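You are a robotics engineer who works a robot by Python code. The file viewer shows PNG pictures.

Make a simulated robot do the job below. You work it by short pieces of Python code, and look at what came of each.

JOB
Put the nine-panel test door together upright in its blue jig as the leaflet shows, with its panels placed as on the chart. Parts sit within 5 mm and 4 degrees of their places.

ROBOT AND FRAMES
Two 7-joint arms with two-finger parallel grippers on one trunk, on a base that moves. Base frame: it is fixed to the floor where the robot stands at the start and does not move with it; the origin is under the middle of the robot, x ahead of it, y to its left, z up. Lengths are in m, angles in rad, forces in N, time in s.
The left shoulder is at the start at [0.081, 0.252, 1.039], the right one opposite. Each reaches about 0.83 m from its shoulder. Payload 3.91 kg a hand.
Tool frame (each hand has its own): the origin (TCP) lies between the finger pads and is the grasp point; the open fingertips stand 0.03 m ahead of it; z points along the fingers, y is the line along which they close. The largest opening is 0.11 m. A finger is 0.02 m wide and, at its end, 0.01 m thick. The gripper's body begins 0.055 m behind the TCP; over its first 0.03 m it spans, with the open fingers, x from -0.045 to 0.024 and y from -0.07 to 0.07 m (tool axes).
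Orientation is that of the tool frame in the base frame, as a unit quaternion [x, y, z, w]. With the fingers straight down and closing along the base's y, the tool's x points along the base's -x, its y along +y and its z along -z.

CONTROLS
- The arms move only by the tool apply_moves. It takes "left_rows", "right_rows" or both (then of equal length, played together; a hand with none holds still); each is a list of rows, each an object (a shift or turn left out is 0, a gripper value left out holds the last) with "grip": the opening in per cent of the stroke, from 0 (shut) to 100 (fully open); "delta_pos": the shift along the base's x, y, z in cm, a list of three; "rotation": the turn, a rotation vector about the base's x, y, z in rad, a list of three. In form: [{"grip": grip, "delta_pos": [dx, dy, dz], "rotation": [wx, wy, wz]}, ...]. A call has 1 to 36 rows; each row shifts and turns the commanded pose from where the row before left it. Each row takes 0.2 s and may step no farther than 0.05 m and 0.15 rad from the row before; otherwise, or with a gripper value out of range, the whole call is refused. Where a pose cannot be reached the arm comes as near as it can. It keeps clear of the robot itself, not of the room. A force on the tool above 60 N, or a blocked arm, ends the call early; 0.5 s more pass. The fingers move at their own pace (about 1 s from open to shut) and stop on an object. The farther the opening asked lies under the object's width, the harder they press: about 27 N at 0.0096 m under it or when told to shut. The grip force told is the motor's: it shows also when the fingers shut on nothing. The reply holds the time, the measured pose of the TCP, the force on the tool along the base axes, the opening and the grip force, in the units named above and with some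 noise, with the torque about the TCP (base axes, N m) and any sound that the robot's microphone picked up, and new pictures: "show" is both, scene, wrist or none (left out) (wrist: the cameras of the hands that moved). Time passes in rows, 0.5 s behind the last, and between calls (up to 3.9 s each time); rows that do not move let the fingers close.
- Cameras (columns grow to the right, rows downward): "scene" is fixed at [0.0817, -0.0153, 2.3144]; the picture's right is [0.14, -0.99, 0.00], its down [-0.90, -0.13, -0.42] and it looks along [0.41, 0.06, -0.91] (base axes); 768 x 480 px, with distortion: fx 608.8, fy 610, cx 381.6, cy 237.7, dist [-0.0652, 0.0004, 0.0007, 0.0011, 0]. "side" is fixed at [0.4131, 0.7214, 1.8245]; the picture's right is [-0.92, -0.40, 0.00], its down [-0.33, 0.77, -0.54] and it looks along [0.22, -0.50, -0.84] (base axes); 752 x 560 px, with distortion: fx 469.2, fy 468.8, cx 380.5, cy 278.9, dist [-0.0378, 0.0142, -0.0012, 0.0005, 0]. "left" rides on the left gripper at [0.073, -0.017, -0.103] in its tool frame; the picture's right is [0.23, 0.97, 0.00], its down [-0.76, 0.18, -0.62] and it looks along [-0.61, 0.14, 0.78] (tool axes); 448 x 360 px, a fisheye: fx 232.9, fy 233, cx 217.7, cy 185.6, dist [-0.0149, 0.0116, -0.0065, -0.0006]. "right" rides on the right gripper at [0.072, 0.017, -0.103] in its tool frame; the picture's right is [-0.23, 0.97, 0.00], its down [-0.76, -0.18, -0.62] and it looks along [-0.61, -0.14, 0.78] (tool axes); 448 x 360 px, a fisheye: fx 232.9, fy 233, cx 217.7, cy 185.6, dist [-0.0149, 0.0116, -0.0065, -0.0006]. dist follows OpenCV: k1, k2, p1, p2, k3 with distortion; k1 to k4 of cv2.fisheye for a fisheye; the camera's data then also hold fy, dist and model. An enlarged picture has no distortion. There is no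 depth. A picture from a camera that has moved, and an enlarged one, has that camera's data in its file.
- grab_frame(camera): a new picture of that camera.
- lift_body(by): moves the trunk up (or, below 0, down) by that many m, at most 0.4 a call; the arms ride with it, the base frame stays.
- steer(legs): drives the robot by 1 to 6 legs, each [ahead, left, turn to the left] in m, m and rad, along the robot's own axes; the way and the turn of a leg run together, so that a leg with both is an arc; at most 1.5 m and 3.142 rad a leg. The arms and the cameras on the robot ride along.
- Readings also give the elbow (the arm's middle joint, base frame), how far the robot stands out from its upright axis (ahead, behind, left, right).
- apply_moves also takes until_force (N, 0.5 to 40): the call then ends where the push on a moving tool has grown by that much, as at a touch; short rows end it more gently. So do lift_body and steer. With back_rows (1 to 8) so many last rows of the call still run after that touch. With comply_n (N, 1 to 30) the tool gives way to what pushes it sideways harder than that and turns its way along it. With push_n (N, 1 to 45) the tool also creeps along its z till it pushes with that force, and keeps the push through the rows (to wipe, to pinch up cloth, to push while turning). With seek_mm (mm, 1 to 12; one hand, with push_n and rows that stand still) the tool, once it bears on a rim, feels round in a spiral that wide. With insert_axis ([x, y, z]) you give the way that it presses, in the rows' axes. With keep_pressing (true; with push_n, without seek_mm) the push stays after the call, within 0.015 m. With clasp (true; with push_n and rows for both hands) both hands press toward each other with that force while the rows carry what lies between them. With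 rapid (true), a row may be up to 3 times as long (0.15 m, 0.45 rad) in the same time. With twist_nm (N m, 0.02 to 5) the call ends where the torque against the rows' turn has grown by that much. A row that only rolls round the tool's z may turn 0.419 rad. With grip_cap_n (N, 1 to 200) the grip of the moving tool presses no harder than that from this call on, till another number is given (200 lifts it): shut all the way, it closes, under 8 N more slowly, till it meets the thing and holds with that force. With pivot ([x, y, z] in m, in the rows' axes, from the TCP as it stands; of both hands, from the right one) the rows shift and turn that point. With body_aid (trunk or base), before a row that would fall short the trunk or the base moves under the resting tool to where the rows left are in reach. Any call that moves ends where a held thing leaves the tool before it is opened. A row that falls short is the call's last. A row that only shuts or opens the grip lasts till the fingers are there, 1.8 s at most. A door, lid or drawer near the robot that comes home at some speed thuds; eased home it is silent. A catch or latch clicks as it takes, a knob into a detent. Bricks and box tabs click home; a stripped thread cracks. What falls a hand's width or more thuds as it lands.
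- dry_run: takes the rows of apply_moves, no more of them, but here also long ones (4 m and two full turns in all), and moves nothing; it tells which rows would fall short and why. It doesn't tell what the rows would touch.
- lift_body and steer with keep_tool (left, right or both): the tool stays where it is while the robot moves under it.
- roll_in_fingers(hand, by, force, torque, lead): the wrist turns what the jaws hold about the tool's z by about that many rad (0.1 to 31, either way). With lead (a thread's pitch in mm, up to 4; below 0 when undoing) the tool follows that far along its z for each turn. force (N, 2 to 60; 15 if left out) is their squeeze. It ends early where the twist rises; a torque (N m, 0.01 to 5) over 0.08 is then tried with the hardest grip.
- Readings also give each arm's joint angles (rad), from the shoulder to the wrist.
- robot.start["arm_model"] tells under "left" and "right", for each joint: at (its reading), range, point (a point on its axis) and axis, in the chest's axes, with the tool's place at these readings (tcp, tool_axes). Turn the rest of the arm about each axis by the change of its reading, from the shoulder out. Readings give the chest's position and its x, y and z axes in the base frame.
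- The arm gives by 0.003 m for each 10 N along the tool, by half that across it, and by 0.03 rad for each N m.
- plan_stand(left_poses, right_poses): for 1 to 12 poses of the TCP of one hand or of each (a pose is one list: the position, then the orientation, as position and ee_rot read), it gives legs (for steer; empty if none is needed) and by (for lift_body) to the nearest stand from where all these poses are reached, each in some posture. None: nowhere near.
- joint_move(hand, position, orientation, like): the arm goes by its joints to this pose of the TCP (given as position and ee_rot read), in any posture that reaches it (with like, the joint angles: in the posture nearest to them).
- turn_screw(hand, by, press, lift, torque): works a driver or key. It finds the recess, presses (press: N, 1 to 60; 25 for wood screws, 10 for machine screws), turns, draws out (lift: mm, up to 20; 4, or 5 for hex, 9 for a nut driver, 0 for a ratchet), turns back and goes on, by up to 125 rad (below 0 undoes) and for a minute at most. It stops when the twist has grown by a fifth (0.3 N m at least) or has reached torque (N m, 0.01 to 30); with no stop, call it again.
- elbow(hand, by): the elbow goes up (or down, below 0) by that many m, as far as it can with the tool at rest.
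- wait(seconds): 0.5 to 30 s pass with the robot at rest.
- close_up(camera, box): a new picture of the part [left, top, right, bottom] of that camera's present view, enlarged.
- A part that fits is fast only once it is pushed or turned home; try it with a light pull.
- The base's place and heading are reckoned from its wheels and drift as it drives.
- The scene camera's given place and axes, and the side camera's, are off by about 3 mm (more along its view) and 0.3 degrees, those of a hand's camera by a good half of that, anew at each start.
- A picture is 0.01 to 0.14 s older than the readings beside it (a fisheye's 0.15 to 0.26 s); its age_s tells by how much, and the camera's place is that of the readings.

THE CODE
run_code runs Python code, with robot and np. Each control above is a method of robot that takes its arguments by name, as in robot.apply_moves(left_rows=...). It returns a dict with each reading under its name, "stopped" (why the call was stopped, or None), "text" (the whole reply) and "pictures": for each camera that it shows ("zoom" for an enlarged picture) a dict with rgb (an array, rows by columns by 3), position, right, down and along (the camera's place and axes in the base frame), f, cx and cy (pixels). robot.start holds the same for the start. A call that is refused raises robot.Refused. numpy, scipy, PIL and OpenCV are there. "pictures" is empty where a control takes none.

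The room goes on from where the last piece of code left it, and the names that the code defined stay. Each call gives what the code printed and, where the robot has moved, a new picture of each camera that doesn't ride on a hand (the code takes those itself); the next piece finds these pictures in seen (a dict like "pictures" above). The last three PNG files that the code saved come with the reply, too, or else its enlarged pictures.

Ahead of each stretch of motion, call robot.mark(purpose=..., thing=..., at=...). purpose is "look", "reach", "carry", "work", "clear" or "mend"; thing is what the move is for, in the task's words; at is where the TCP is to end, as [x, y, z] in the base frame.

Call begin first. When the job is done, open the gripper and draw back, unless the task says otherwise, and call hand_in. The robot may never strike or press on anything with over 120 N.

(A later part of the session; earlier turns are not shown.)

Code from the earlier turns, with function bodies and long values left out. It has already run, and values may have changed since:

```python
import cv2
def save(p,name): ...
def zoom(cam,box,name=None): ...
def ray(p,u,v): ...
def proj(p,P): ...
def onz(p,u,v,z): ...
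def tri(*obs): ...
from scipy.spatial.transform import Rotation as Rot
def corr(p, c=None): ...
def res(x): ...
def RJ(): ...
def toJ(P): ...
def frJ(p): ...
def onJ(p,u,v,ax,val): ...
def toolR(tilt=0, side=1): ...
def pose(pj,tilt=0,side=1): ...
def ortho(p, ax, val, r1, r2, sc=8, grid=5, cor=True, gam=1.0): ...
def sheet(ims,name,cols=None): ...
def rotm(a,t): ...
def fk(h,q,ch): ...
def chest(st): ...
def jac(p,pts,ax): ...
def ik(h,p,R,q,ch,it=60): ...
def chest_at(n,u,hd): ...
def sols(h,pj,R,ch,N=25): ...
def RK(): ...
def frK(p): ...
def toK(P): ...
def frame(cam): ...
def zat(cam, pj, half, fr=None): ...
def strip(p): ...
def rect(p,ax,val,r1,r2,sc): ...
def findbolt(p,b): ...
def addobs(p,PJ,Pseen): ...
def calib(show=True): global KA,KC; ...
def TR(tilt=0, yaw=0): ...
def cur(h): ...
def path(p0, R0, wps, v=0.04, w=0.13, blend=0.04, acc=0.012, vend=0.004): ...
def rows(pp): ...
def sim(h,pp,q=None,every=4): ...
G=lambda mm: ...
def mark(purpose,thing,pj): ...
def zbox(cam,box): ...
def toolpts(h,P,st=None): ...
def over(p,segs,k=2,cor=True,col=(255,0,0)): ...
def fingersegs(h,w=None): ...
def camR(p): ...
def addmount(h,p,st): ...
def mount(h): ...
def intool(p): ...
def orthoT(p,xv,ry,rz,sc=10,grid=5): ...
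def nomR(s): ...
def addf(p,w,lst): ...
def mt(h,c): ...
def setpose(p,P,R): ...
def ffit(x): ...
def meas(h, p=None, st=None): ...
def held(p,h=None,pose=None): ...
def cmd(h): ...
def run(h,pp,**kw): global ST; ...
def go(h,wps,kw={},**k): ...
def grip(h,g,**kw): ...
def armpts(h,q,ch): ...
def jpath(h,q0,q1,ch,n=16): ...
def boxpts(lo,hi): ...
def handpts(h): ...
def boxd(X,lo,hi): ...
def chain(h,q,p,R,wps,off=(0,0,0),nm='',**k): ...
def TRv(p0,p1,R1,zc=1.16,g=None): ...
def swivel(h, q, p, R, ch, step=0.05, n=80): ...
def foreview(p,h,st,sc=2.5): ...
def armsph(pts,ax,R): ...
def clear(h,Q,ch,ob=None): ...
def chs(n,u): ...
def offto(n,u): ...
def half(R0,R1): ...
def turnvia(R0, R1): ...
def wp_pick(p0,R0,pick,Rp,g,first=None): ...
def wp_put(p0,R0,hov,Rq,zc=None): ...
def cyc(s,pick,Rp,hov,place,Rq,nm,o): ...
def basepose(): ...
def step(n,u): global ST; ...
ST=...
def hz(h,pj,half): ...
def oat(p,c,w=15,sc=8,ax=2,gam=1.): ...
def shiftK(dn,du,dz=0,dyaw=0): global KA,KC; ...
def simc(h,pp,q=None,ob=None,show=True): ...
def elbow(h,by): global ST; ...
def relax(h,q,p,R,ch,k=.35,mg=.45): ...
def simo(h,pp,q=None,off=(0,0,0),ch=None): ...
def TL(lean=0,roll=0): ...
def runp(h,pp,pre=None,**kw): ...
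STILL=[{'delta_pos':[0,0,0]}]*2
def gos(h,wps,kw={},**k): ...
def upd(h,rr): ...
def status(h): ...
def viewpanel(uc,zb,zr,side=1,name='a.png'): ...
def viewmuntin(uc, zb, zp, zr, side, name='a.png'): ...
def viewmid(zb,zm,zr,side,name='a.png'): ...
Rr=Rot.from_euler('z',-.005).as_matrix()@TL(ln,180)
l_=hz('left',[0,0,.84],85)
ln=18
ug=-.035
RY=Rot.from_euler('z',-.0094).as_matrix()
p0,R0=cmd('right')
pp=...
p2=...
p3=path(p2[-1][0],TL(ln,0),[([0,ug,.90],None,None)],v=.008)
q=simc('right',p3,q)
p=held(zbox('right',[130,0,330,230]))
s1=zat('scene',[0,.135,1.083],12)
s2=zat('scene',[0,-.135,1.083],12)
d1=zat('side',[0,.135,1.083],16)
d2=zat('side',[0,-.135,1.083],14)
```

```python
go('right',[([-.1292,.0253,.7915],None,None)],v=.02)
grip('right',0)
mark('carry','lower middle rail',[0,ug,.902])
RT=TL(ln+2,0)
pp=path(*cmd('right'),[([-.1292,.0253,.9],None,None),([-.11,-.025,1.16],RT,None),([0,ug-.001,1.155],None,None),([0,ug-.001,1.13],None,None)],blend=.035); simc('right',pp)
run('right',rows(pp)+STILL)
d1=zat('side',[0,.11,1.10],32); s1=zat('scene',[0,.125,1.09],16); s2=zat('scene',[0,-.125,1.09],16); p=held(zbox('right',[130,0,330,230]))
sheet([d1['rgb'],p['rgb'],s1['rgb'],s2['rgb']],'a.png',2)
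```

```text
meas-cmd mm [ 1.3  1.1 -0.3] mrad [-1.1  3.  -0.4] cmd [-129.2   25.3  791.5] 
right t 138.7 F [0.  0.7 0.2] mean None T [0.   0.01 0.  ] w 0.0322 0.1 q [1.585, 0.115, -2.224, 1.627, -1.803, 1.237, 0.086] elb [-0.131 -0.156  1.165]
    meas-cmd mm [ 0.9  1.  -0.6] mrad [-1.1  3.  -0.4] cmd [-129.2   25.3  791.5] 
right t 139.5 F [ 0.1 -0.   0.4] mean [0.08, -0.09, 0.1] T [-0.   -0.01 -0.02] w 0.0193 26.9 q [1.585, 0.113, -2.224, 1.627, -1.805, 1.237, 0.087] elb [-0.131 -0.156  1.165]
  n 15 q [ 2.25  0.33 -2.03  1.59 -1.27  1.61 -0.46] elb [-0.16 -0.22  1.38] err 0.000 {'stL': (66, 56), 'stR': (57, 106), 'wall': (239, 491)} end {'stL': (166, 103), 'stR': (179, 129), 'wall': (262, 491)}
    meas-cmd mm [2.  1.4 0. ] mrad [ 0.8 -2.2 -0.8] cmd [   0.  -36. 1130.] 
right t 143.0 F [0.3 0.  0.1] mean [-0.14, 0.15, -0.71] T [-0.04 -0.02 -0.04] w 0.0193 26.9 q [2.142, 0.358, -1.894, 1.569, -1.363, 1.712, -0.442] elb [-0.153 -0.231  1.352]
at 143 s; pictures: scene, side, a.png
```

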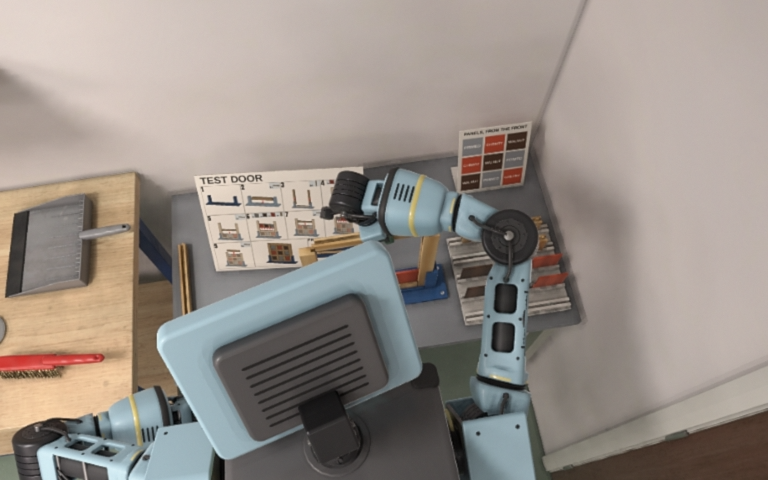

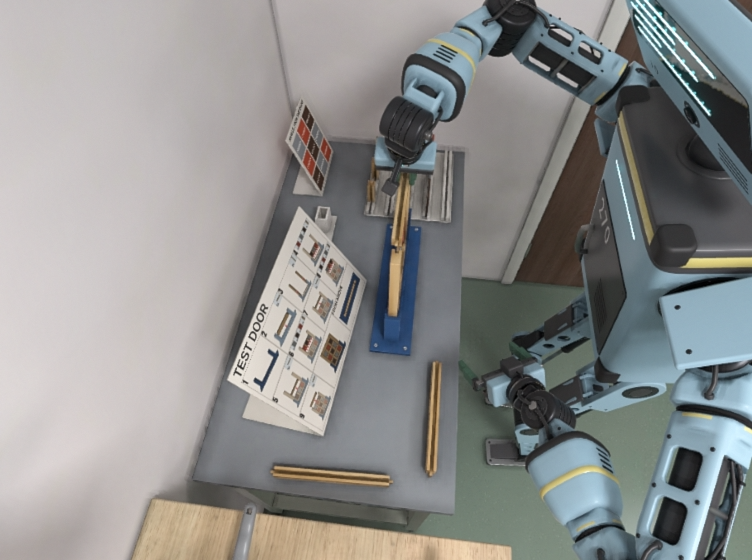

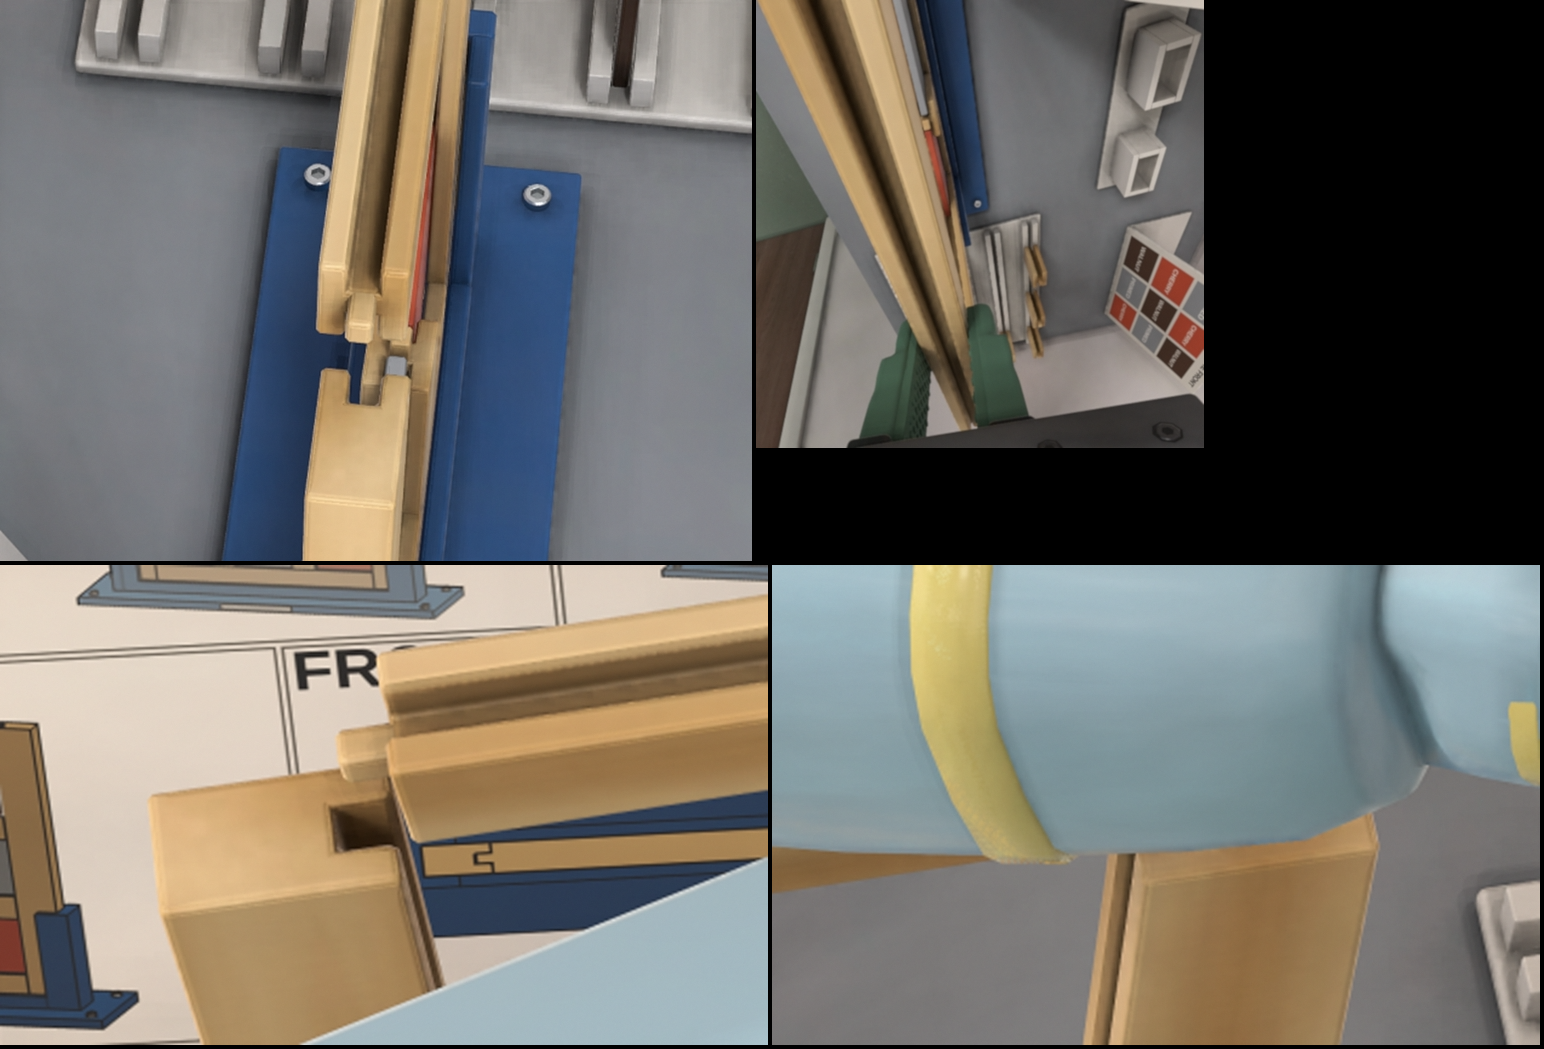

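```python
d0=zat('side',[0,.125,1.10],16); d2=zat('side',[0,.03,1.12],22)
def tiltview(p,z0,u0,slope,r1,r2,sc):
    # rectify onto the plane z=z0+slope*(u-u0)
    q=corr(p); a=r1[1]-(np.arange(int((r1[1]-r1[0])*sc))+.5)/sc; b=r2[1]-(np.arange(int((r2[1]-r2[0])*sc))+.5)/sc
    A,B=np.meshgrid(a,b); P=np.stack([B,A,z0+slope*(A-u0)],-1).reshape(-1,3)/1000
    uv=proj(q,(frJ if p['cam'] in('scene','side') else frK)(P)).reshape(A.shape+(2,)).astype(np.float32)
    im=np.ascontiguousarray(cv2.remap(np.asarray(p['rgb']).astype(np.uint8),uv[...,0],uv[...,1],cv2.INTER_CUBIC))
    for g in np.arange(np.ceil(r1[0]/5)*5,r1[1],5):
        x=int(round((r1[1]-g)*sc-.5))
        for h in np.arange(np.ceil(r2[0]/5)*5,r2[1],5): cv2.circle(im,(x,int(round((r2[1]-h)*sc-.5))),1,(0,255,0),-1)
        if g%10==0: cv2.putText(im,'%d'%g,(x-12,11),0,0.38,(255,255,0),1)
    return im
sl=-np.tan(np.radians(2))
sheet([np.hstack([tiltview(s1,1116.5,122,sl,(95,145),(-15,15),10),tiltview(d0,1116.5,122,sl,(95,145),(-15,15),10)]),np.hstack([ortho(s1,2,1083.5,(115,165),(-15,15),10),ortho(d0,2,1083.5,(115,165),(-15,15),10)]),tiltview(d2,1116.5,122,sl,(-20,80),(-15,15),10)],'a.png',1)
p1=hz('right',[0,.05,1.12],70); p2=hz('right',[0,-.12,1.06],40); p3=hz('right',[0,-.03,.875],40)
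sheet([tiltview(p1,1116.5,122,sl,(-30,80),(-15,15),9),ortho(p2,1,-122,(-20,20),(980,1100),6),ortho(p3,2,875.5,(-100,30),(-15,15),8)],'b.png',1)
```

```text
at 143 s; pictures: a.png, b.png
```

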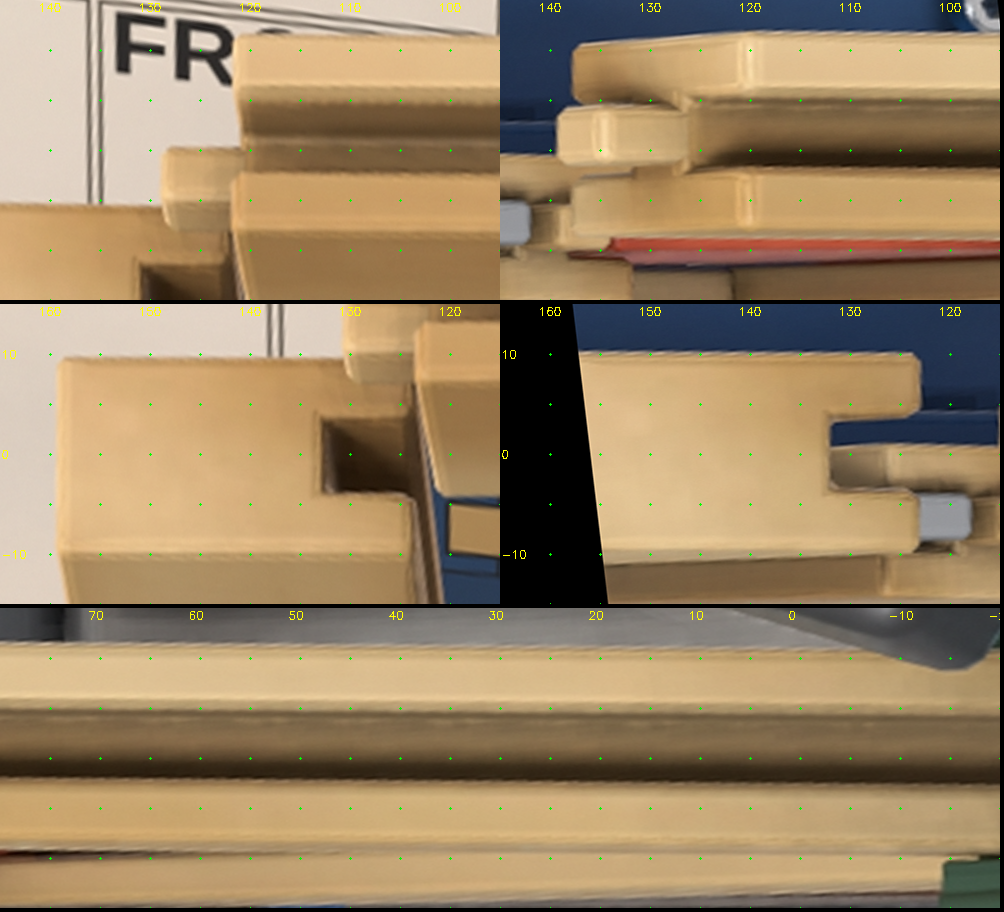

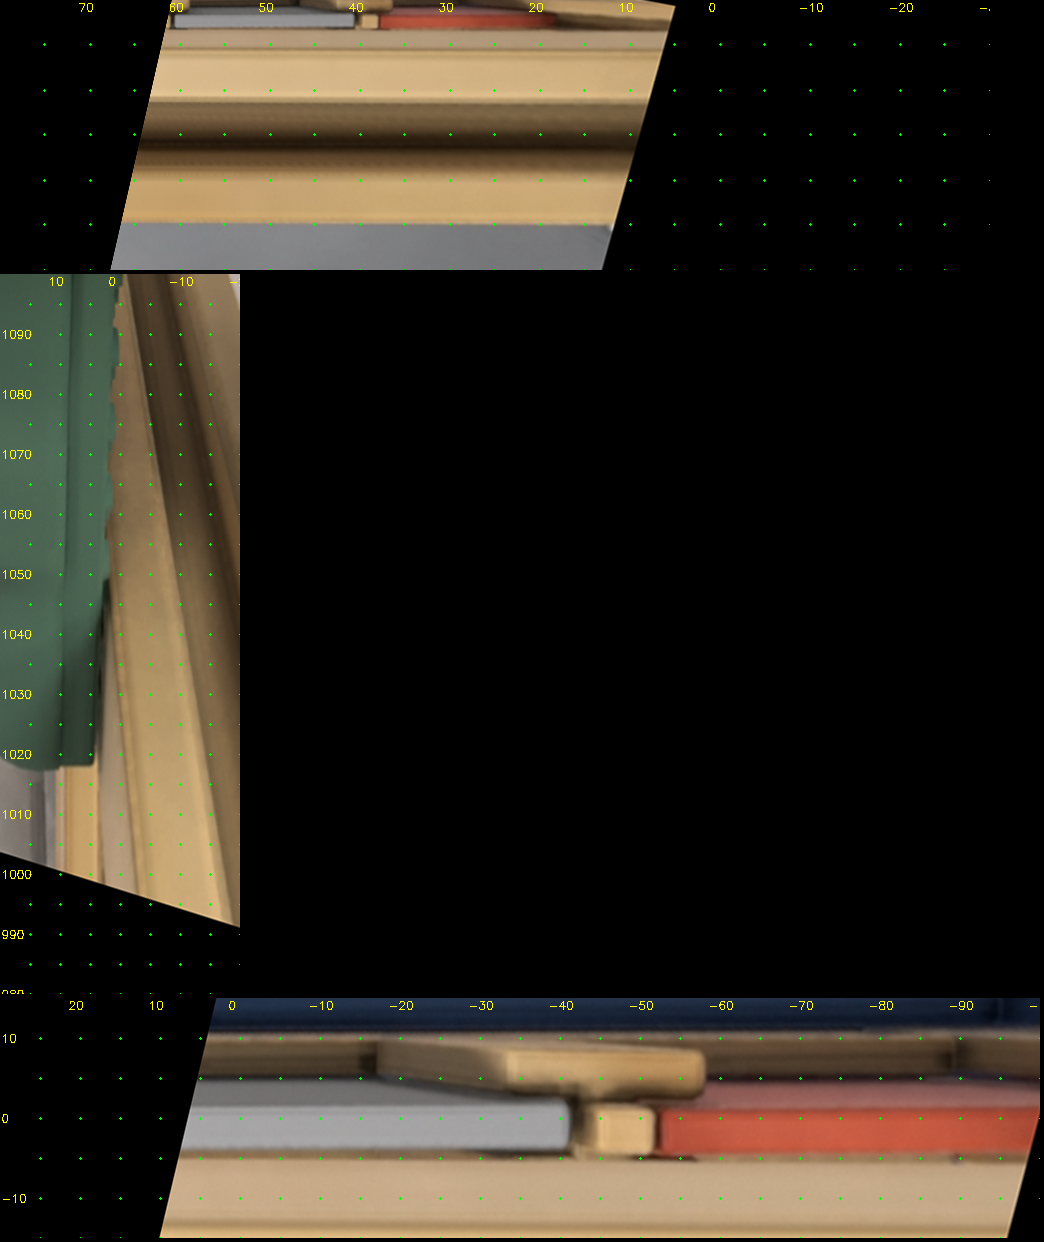

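```python
YW=Rot.from_euler('z',.0054).as_matrix()
gos('right',[([-.0005,-.035,1.124],YW@RT,None),([-.0005,-.035,1.118],None,None)],kw=dict(until_force=4),v=.004,blend=.002,vend=.002)
def raillook(zt,sl=0,name='a.png'):
    d0=zat('side',[0,.125,zt/1000-.01],16); d2=zat('side',[0,.03,zt/1000],22); s1=zat('scene',[0,.125,1.09],16)
    sheet([np.hstack([tiltview(s1,zt,122,sl,(95,145),(-15,15),10),tiltview(d0,zt,122,sl,(95,145),(-15,15),10)]),np.hstack([ortho(s1,2,1083.5,(110,160),(-15,15),10),ortho(d0,2,1083.5,(110,160),(-15,15),10)]),tiltview(d2,zt,122,sl,(-20,80),(-15,15),10)],name,1)
raillook(1105.7,sl)
```

```text
meas-cmd mm [0.6 1.9 0.4] mrad [ 0.6 -3.5  2.6] cmd [  -0.5  -35.  1118. ] 
right t 144.4 F [-0.3  0.1 -0.3] mean [0.07, -0.3, -0.55] T [-0.03 -0.01  0.  ] w 0.0193 27.4 q [2.122, 0.358, -1.902, 1.585, -1.381, 1.693, -0.433] elb [-0.153 -0.233  1.348]
at 144 s; pictures: scene, side, a.png
```

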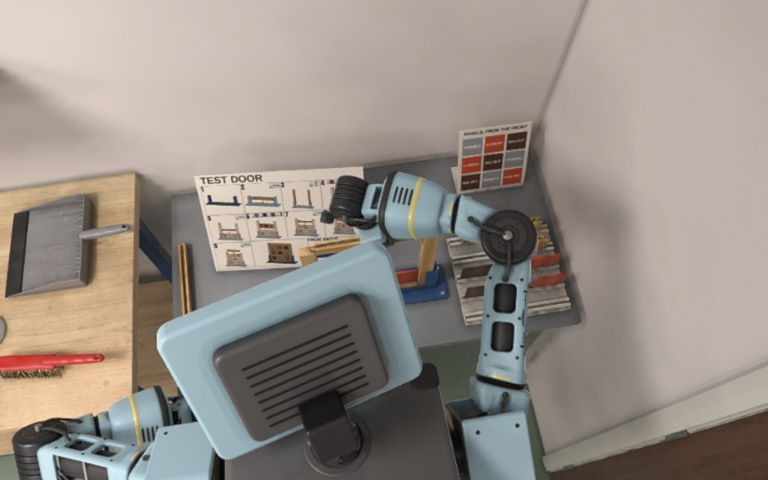

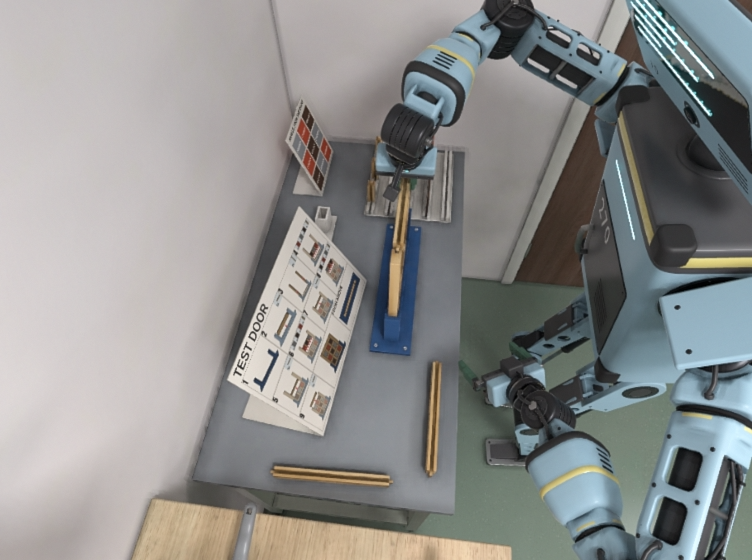

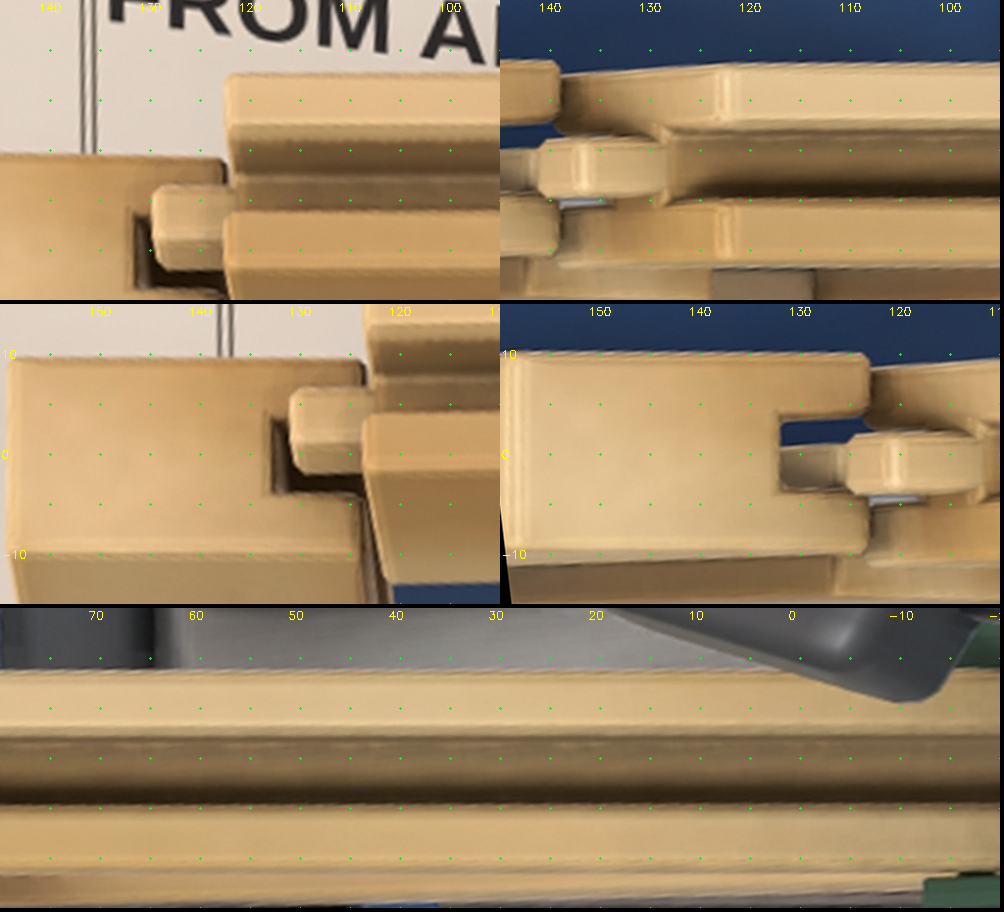

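```python
gos('right',[([.001,-.033,1.117],None,None),([.001,-.033,1.115],None,None)],kw=dict(until_force=4),v=.002,blend=.001,vend=.002)
raillook(1102.7,sl); print(ST['chest position'])
```

```text
meas-cmd mm [1.3 1.2 0. ] mrad [ 0.6 -3.5  2.6] cmd [   1.  -33. 1115.] 
right t 145.6 F [-0.6  0.1 -0.1] mean [0.2, 0.1, -0.49] T [-0.04  0.01  0.  ] w 0.0193 27.3 q [2.115, 0.349, -1.902, 1.573, -1.384, 1.689, -0.435] elb [-0.152 -0.232  1.345]
[0.1435, 0.0607, 1.2496]
at 146 s; pictures: scene, side, a.png
```

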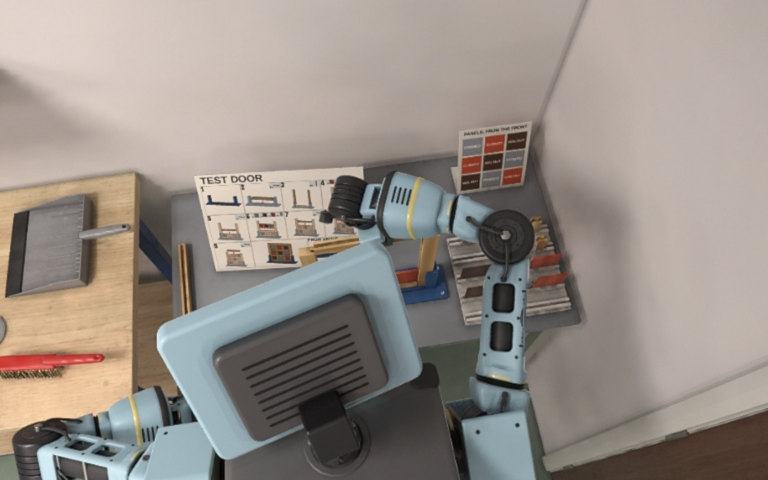

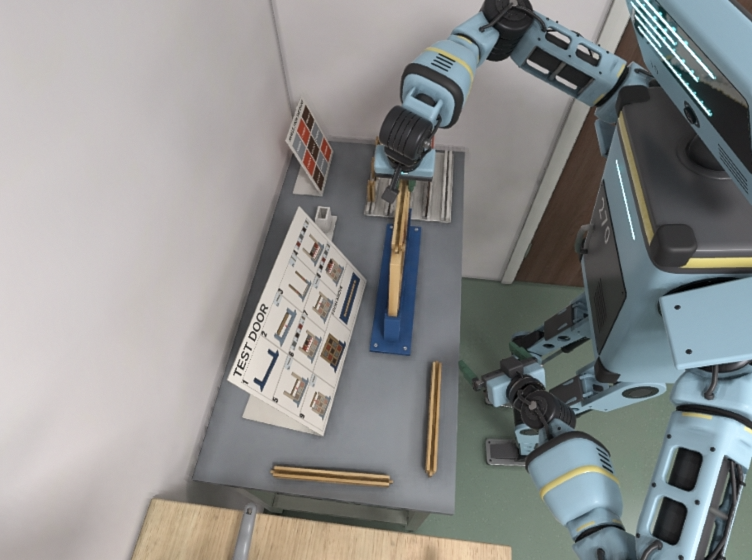

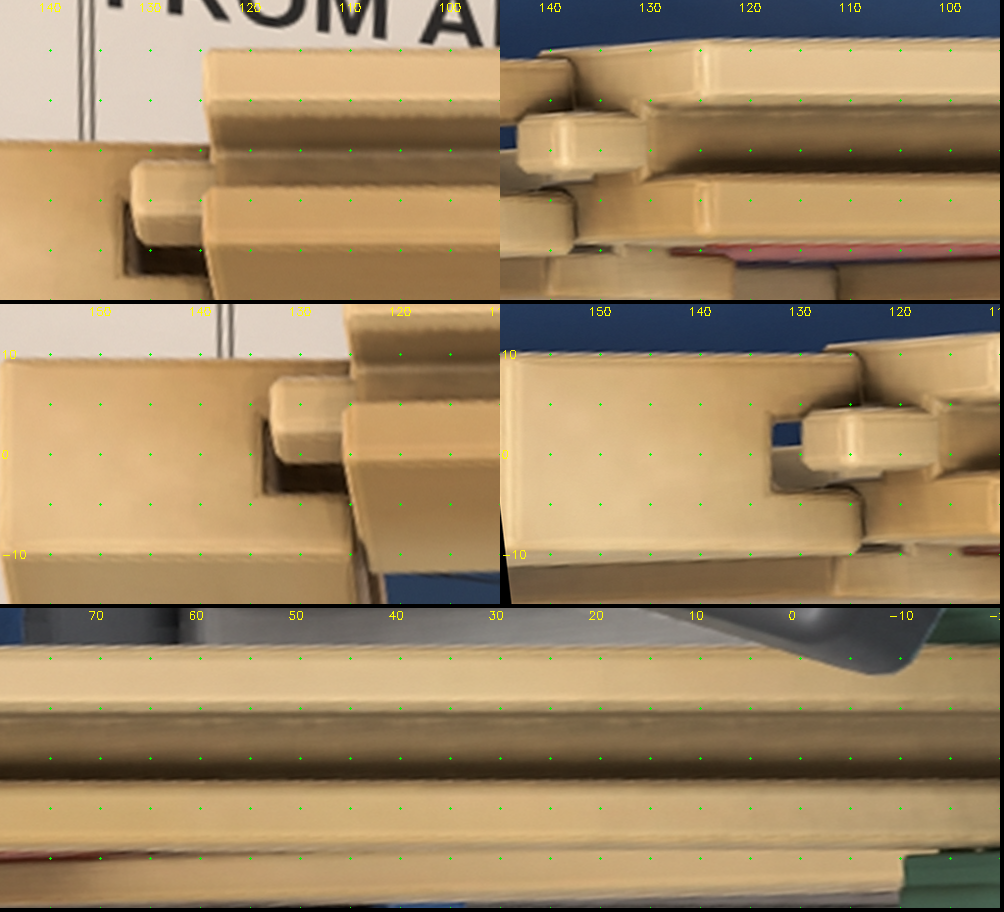

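```python
RLv=YW@TL(ln,0)
gos('right',[([.0006,-.033,1.112],YW@RT,None),([.0006,-.0352,1.103],RLv,None),([.0006,-.0352,1.075],None,None)],kw=dict(until_force=4),v=.004,blend=.001,vend=.002,acc=.002)
raillook(1067.5,0)
```

```text
meas-cmd mm [2.3 1.3 0.4] mrad [2.5 0.7 1. ] cmd [   0.6  -35.2 1075. ] 
right t 148.4 F [-0.4  0.2 -0.5] mean [0.05, -0.21, -0.93] T [-0.   -0.04  0.  ] w 0.0193 26.6 q [2.049, 0.374, -1.922, 1.6, -1.435, 1.613, -0.417] elb [-0.148 -0.237  1.322]
at 148 s; pictures: scene, side, a.png
```

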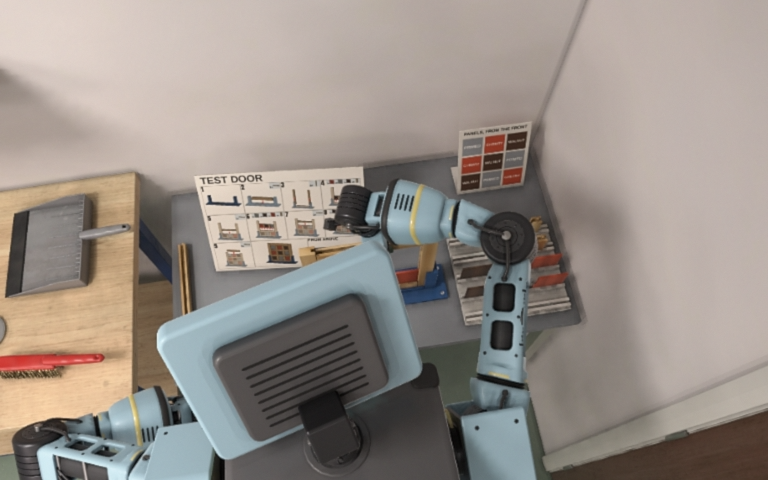

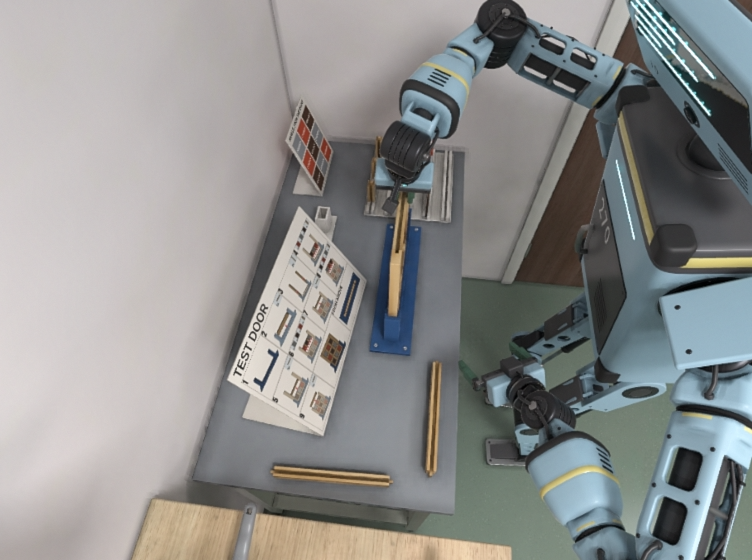

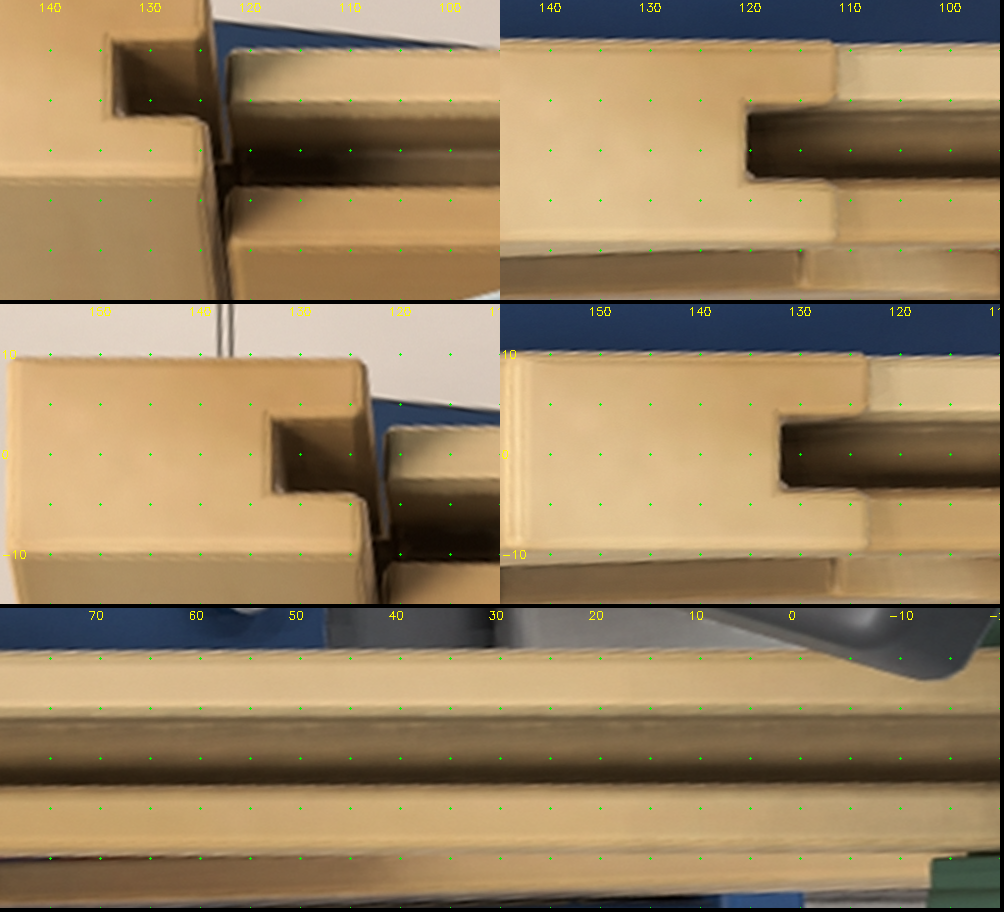

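```python
pp=path(*cmd('right'),[([.0004,-.0347,1.065],None,None),([.0004,-.0347,.916],None,None)],v=.0065,blend=.002,vend=.002); simc('right',pp)
run('right',rows(pp)+STILL,until_force=6)
p1=hz('right',[0,.03,.885],75); p2=hz('right',[0,-.05,.875],50); l_=hz('left',[0,0,.87],85)
sheet([ortho(p1,2,908,(-40,80),(-15,15),8),ortho(p1,2,882,(-40,80),(-15,15),8),ortho(p1,2,875.5,(-40,80),(-15,15),8),ortho(l_,0,-10,(-135,135),(850,925),4)],'a.png',1)
sheet([p1['rgb'],p2['rgb']],'b.png')
```

```text
n 25 q [ 1.76  0.32 -2.02  1.51 -1.66  1.42 -0.36] elb [-0.13 -0.22  1.23] err 0.000 {'stL': (53, 20), 'stR': (25, 61), 'wall': (250, 489)} end {'stL': (53, 20), 'stR': (25, 61), 'wall': (265, 490)}
    meas-cmd mm [2.6 0.9 1.3] mrad [2.5 0.7 1. ] cmd [  0.4 -34.7 916. ] 
right t 155.4 F [-0.6  0.7 -0.9] mean [-0.13, -0.16, -0.12] T [-0.    0.03  0.01] w 0.0193 27.5 q [1.787, 0.305, -2.054, 1.497, -1.632, 1.388, -0.365] elb [-0.13  -0.217  1.238]
at 155 s; pictures: scene, side, a.png, b.png
```

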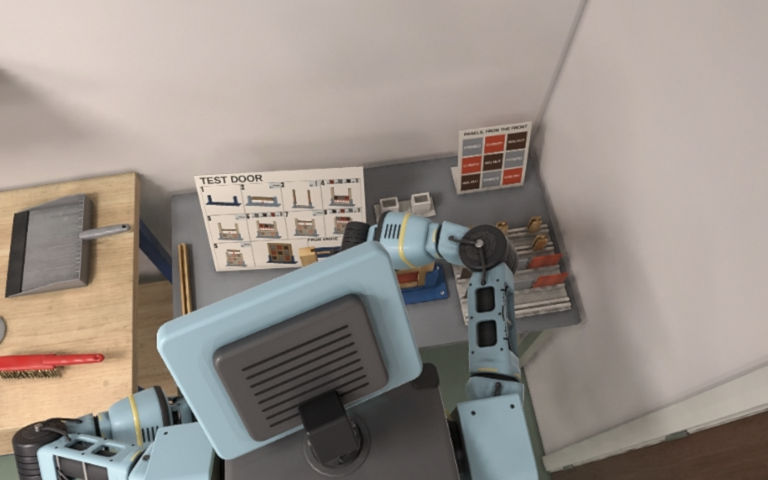

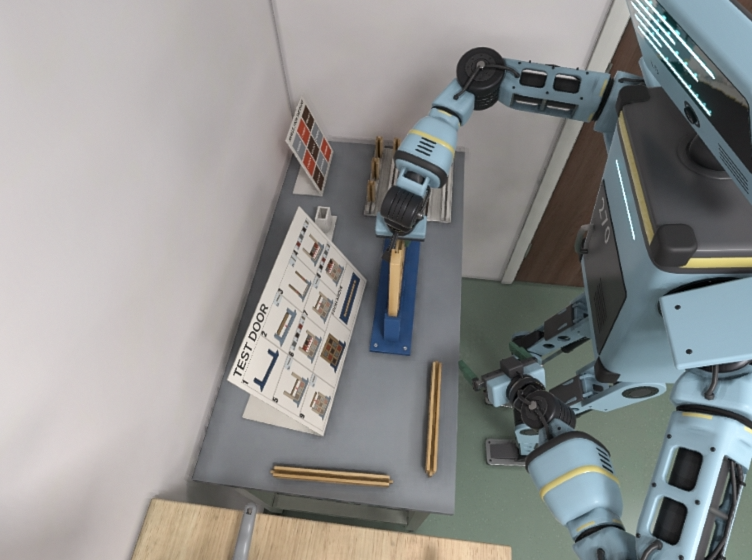

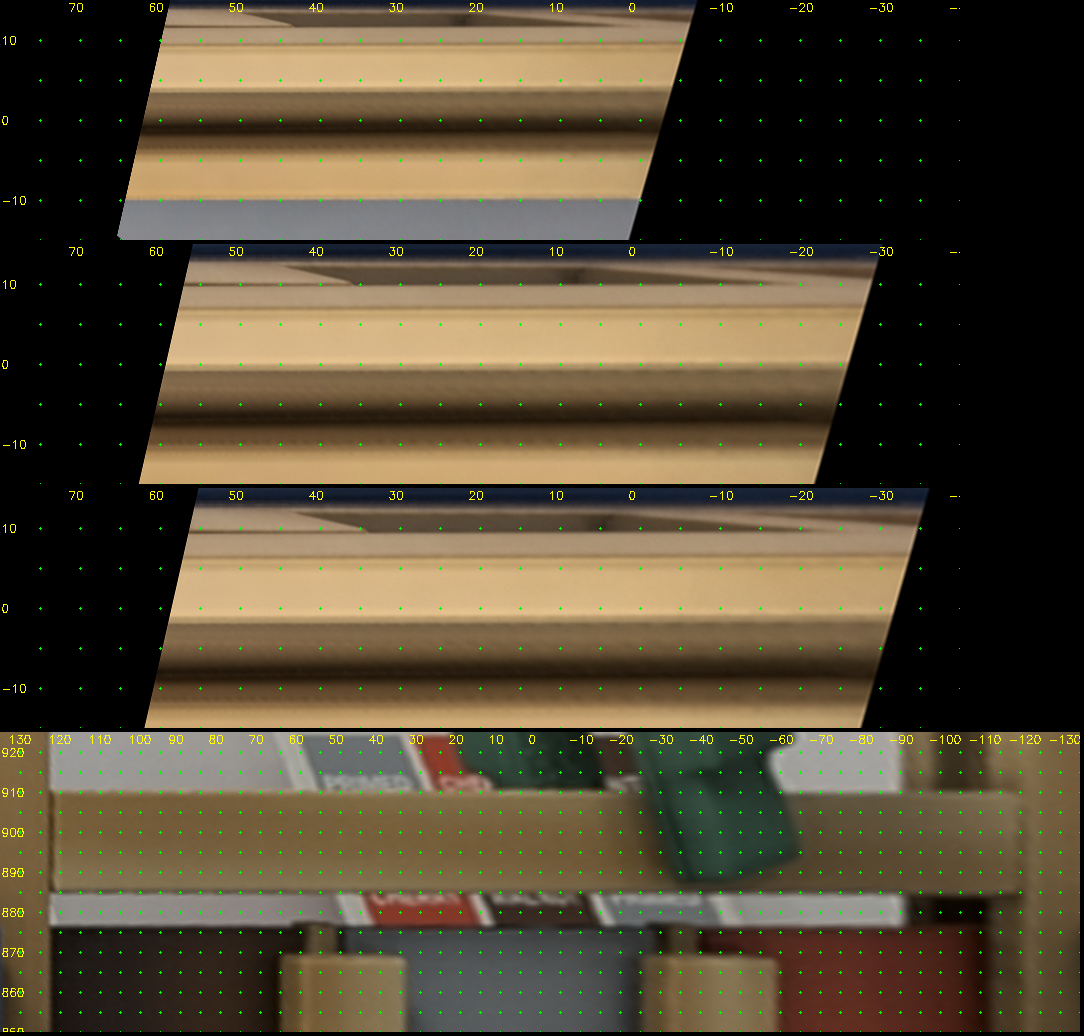

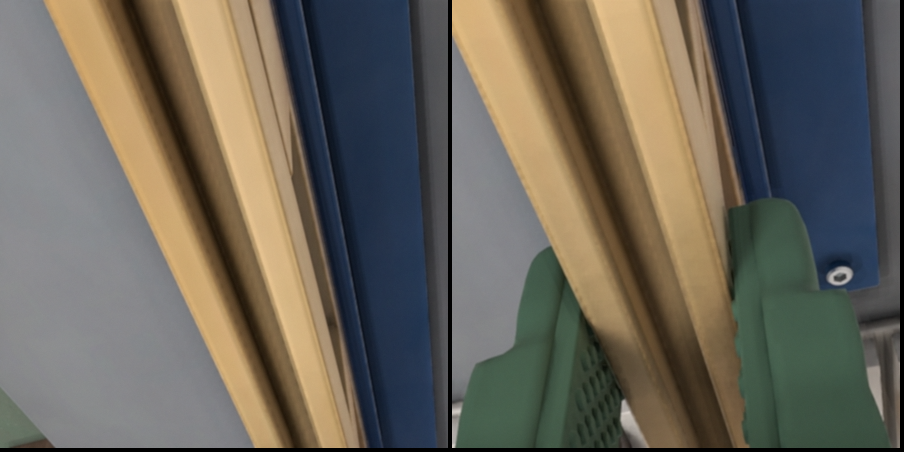

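```python
p4=hz('right',[.01,0,.80],45); d3=zat('side',[0,-.03,.91],22)
sheet([ortho(p4,2,803.5,(-70,60),(0,25),8),ortho(p1,2,909.5,(-70,60),(-15,15),8),ortho(d3,2,909.5,(-70,60),(-15,15),8)],'a.png',1)
```

```text
at 155 s; pictures: a.png
```

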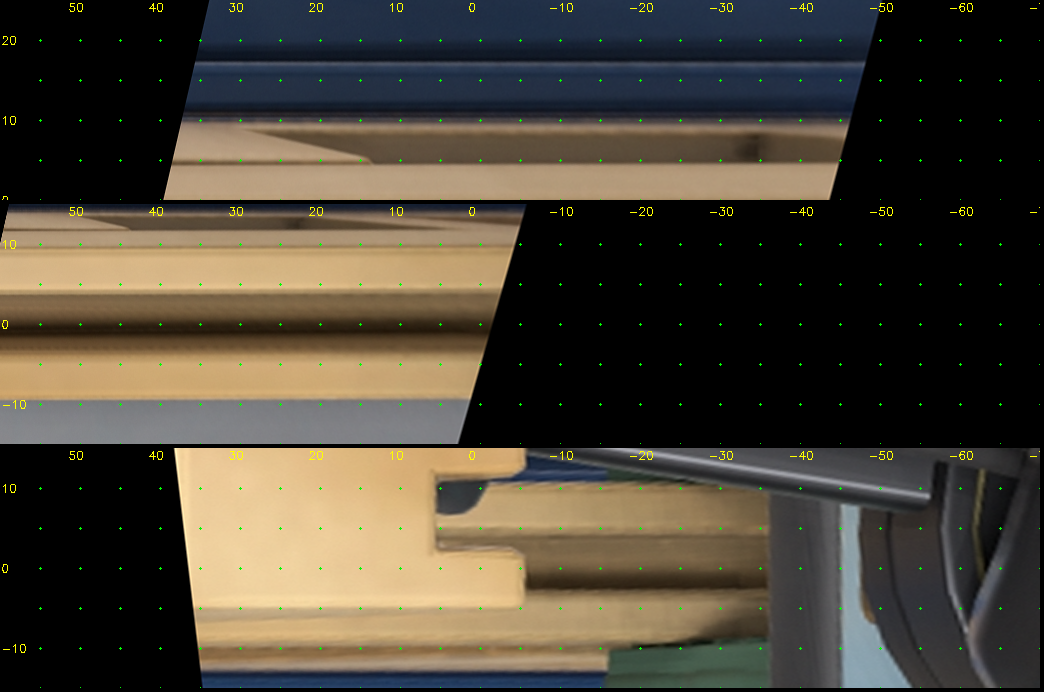

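```python
go('right',[([.0001,-.0347,.913],None,None),([.0001,-.0347,.8975],None,None)],kw=dict(until_force=6),v=.003,blend=.001,vend=.002)
l_=hz('left',[0,0,.87],85)
sheet([ortho(l_,0,-10,(-135,135),(850,925),4)],'a.png',1)
```

```text
!! stopped: stopped in row 7 (right hand): the force on the tool changed by as much as was asked; the commanded pose now l of 7
   row fraction -0.56 row mm [ 0.   0.  -2.6]
    meas-cmd mm [ 1.4 -0.3 -0.6] mrad [ 1.  -0.5  1.2] cmd [  0.1 -34.7 901.6] 
right t 157.6 F [-0.4  0.2  0.4] mean None T [-0.04 -0.03 -0.01] w 0.0193 27.2 q [1.758, 0.295, -2.063, 1.475, -1.651, 1.37, -0.363] elb [-0.132 -0.213  1.226]
at 158 s; pictures: scene, side, a.png
```

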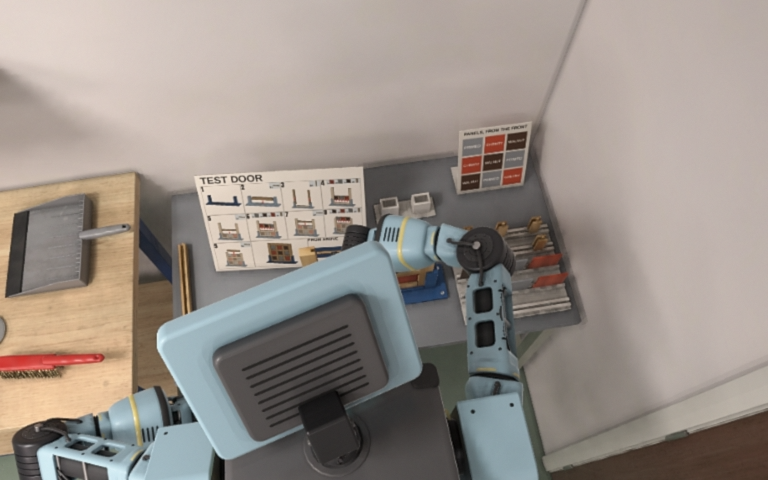

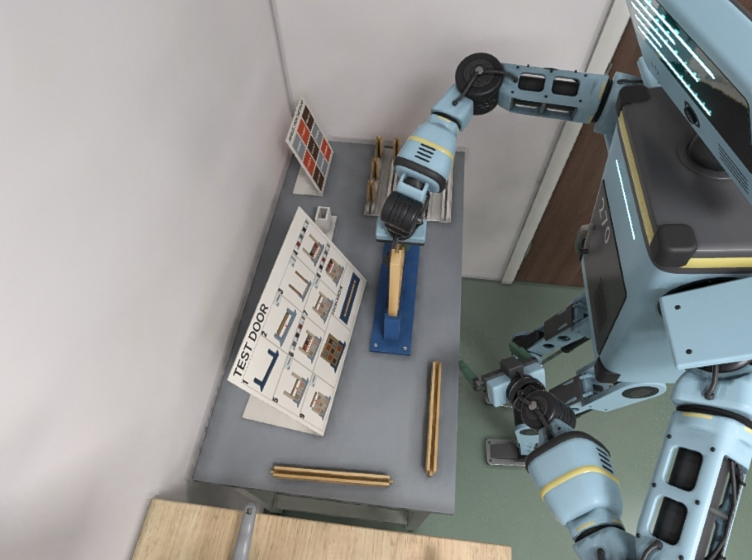

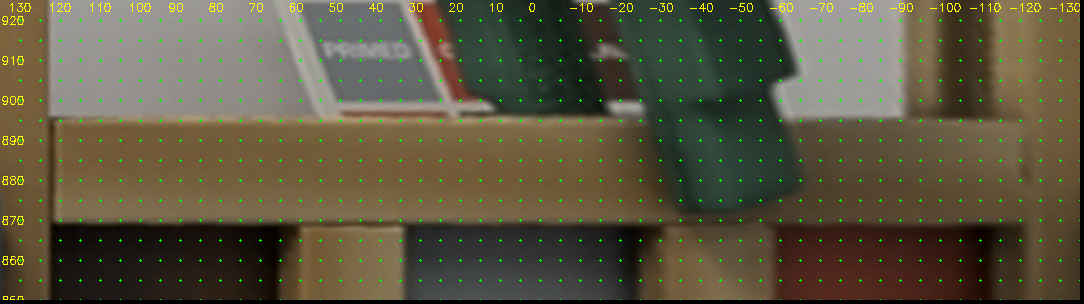

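```python
ln=20; og=.015
mark('reach','primed panel, middle row',[-.0597,-.3753+og,.844])
p0,R0=cmd('right')
pp=path(p0,R0,[([0,-.03,.955],R0,None),([-.125,-.04,.97],None,G(24)),([-.12,-.33,.96],TL(ln,0),None),([-.0597,-.3753+og,.93],None,None),([-.0597,-.3753+og,.885],None,None)],blend=.04); q=simc('right',pp)
p2=path([-.0597,-.3753+og,.844],TL(ln,0),[([-.0597,-.3753+og,.96],None,None),([-.125,-.33,1.0],None,None),([-.125,-.06,1.03],None,None),([0,-.061,1.02],None,None),([0,-.063,.985],None,None),([0,-.063,.967],None,None),([0,-.076,.966],None,None)],blend=.035); simc('right',p2,q)
run('right',[{'grip':G(32)}]+rows(pp)+STILL[:1])
p=hz('right',[-.06,-.345,.843],65); l_=hz('left',[0,0,.85],85)
sheet([ortho(p,2,843,(-420,-300),(-80,-40),7),ortho(l_,0,-10,(-135,135),(785,915),3.5)],'a.png',1)
```

```text
n 17 q [ 1.71  1.12 -2.05  1.73 -1.98  1.28 -0.81] elb [-0.29 -0.43  1.22] err 0.000 {'stL': (51, 17), 'stR': (20, 41), 'wall': (44, 167)} end {'stL': (369, 343), 'stR': (98, 63), 'wall': (62, 167)}
  n 18 q [ 1.88  0.43 -2.03  1.62 -1.62  1.48 -0.39] elb [-0.14 -0.26  1.26] err 0.000 {'stL': (91, 45), 'stR': (42, 22), 'wall': (40, 167)} end {'stL': (99, 58), 'stR': (42, 22), 'wall': (230, 451)}
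    meas-cmd mm [ 1.2  0.9 -1.1] mrad [-1.8 -0.8  4.7] cmd [ -59.7 -360.3  885. ] 
right t 162.0 F [-0.4  1.2  0.3] mean None T [ 0.01 -0.03  0.03] w 0.0235 0.1 q [1.785, 1.086, -2.173, 1.712, -1.946, 1.225, -0.794] elb [-0.282 -0.426  1.232]
at 162 s; pictures: scene, side, a.png
```

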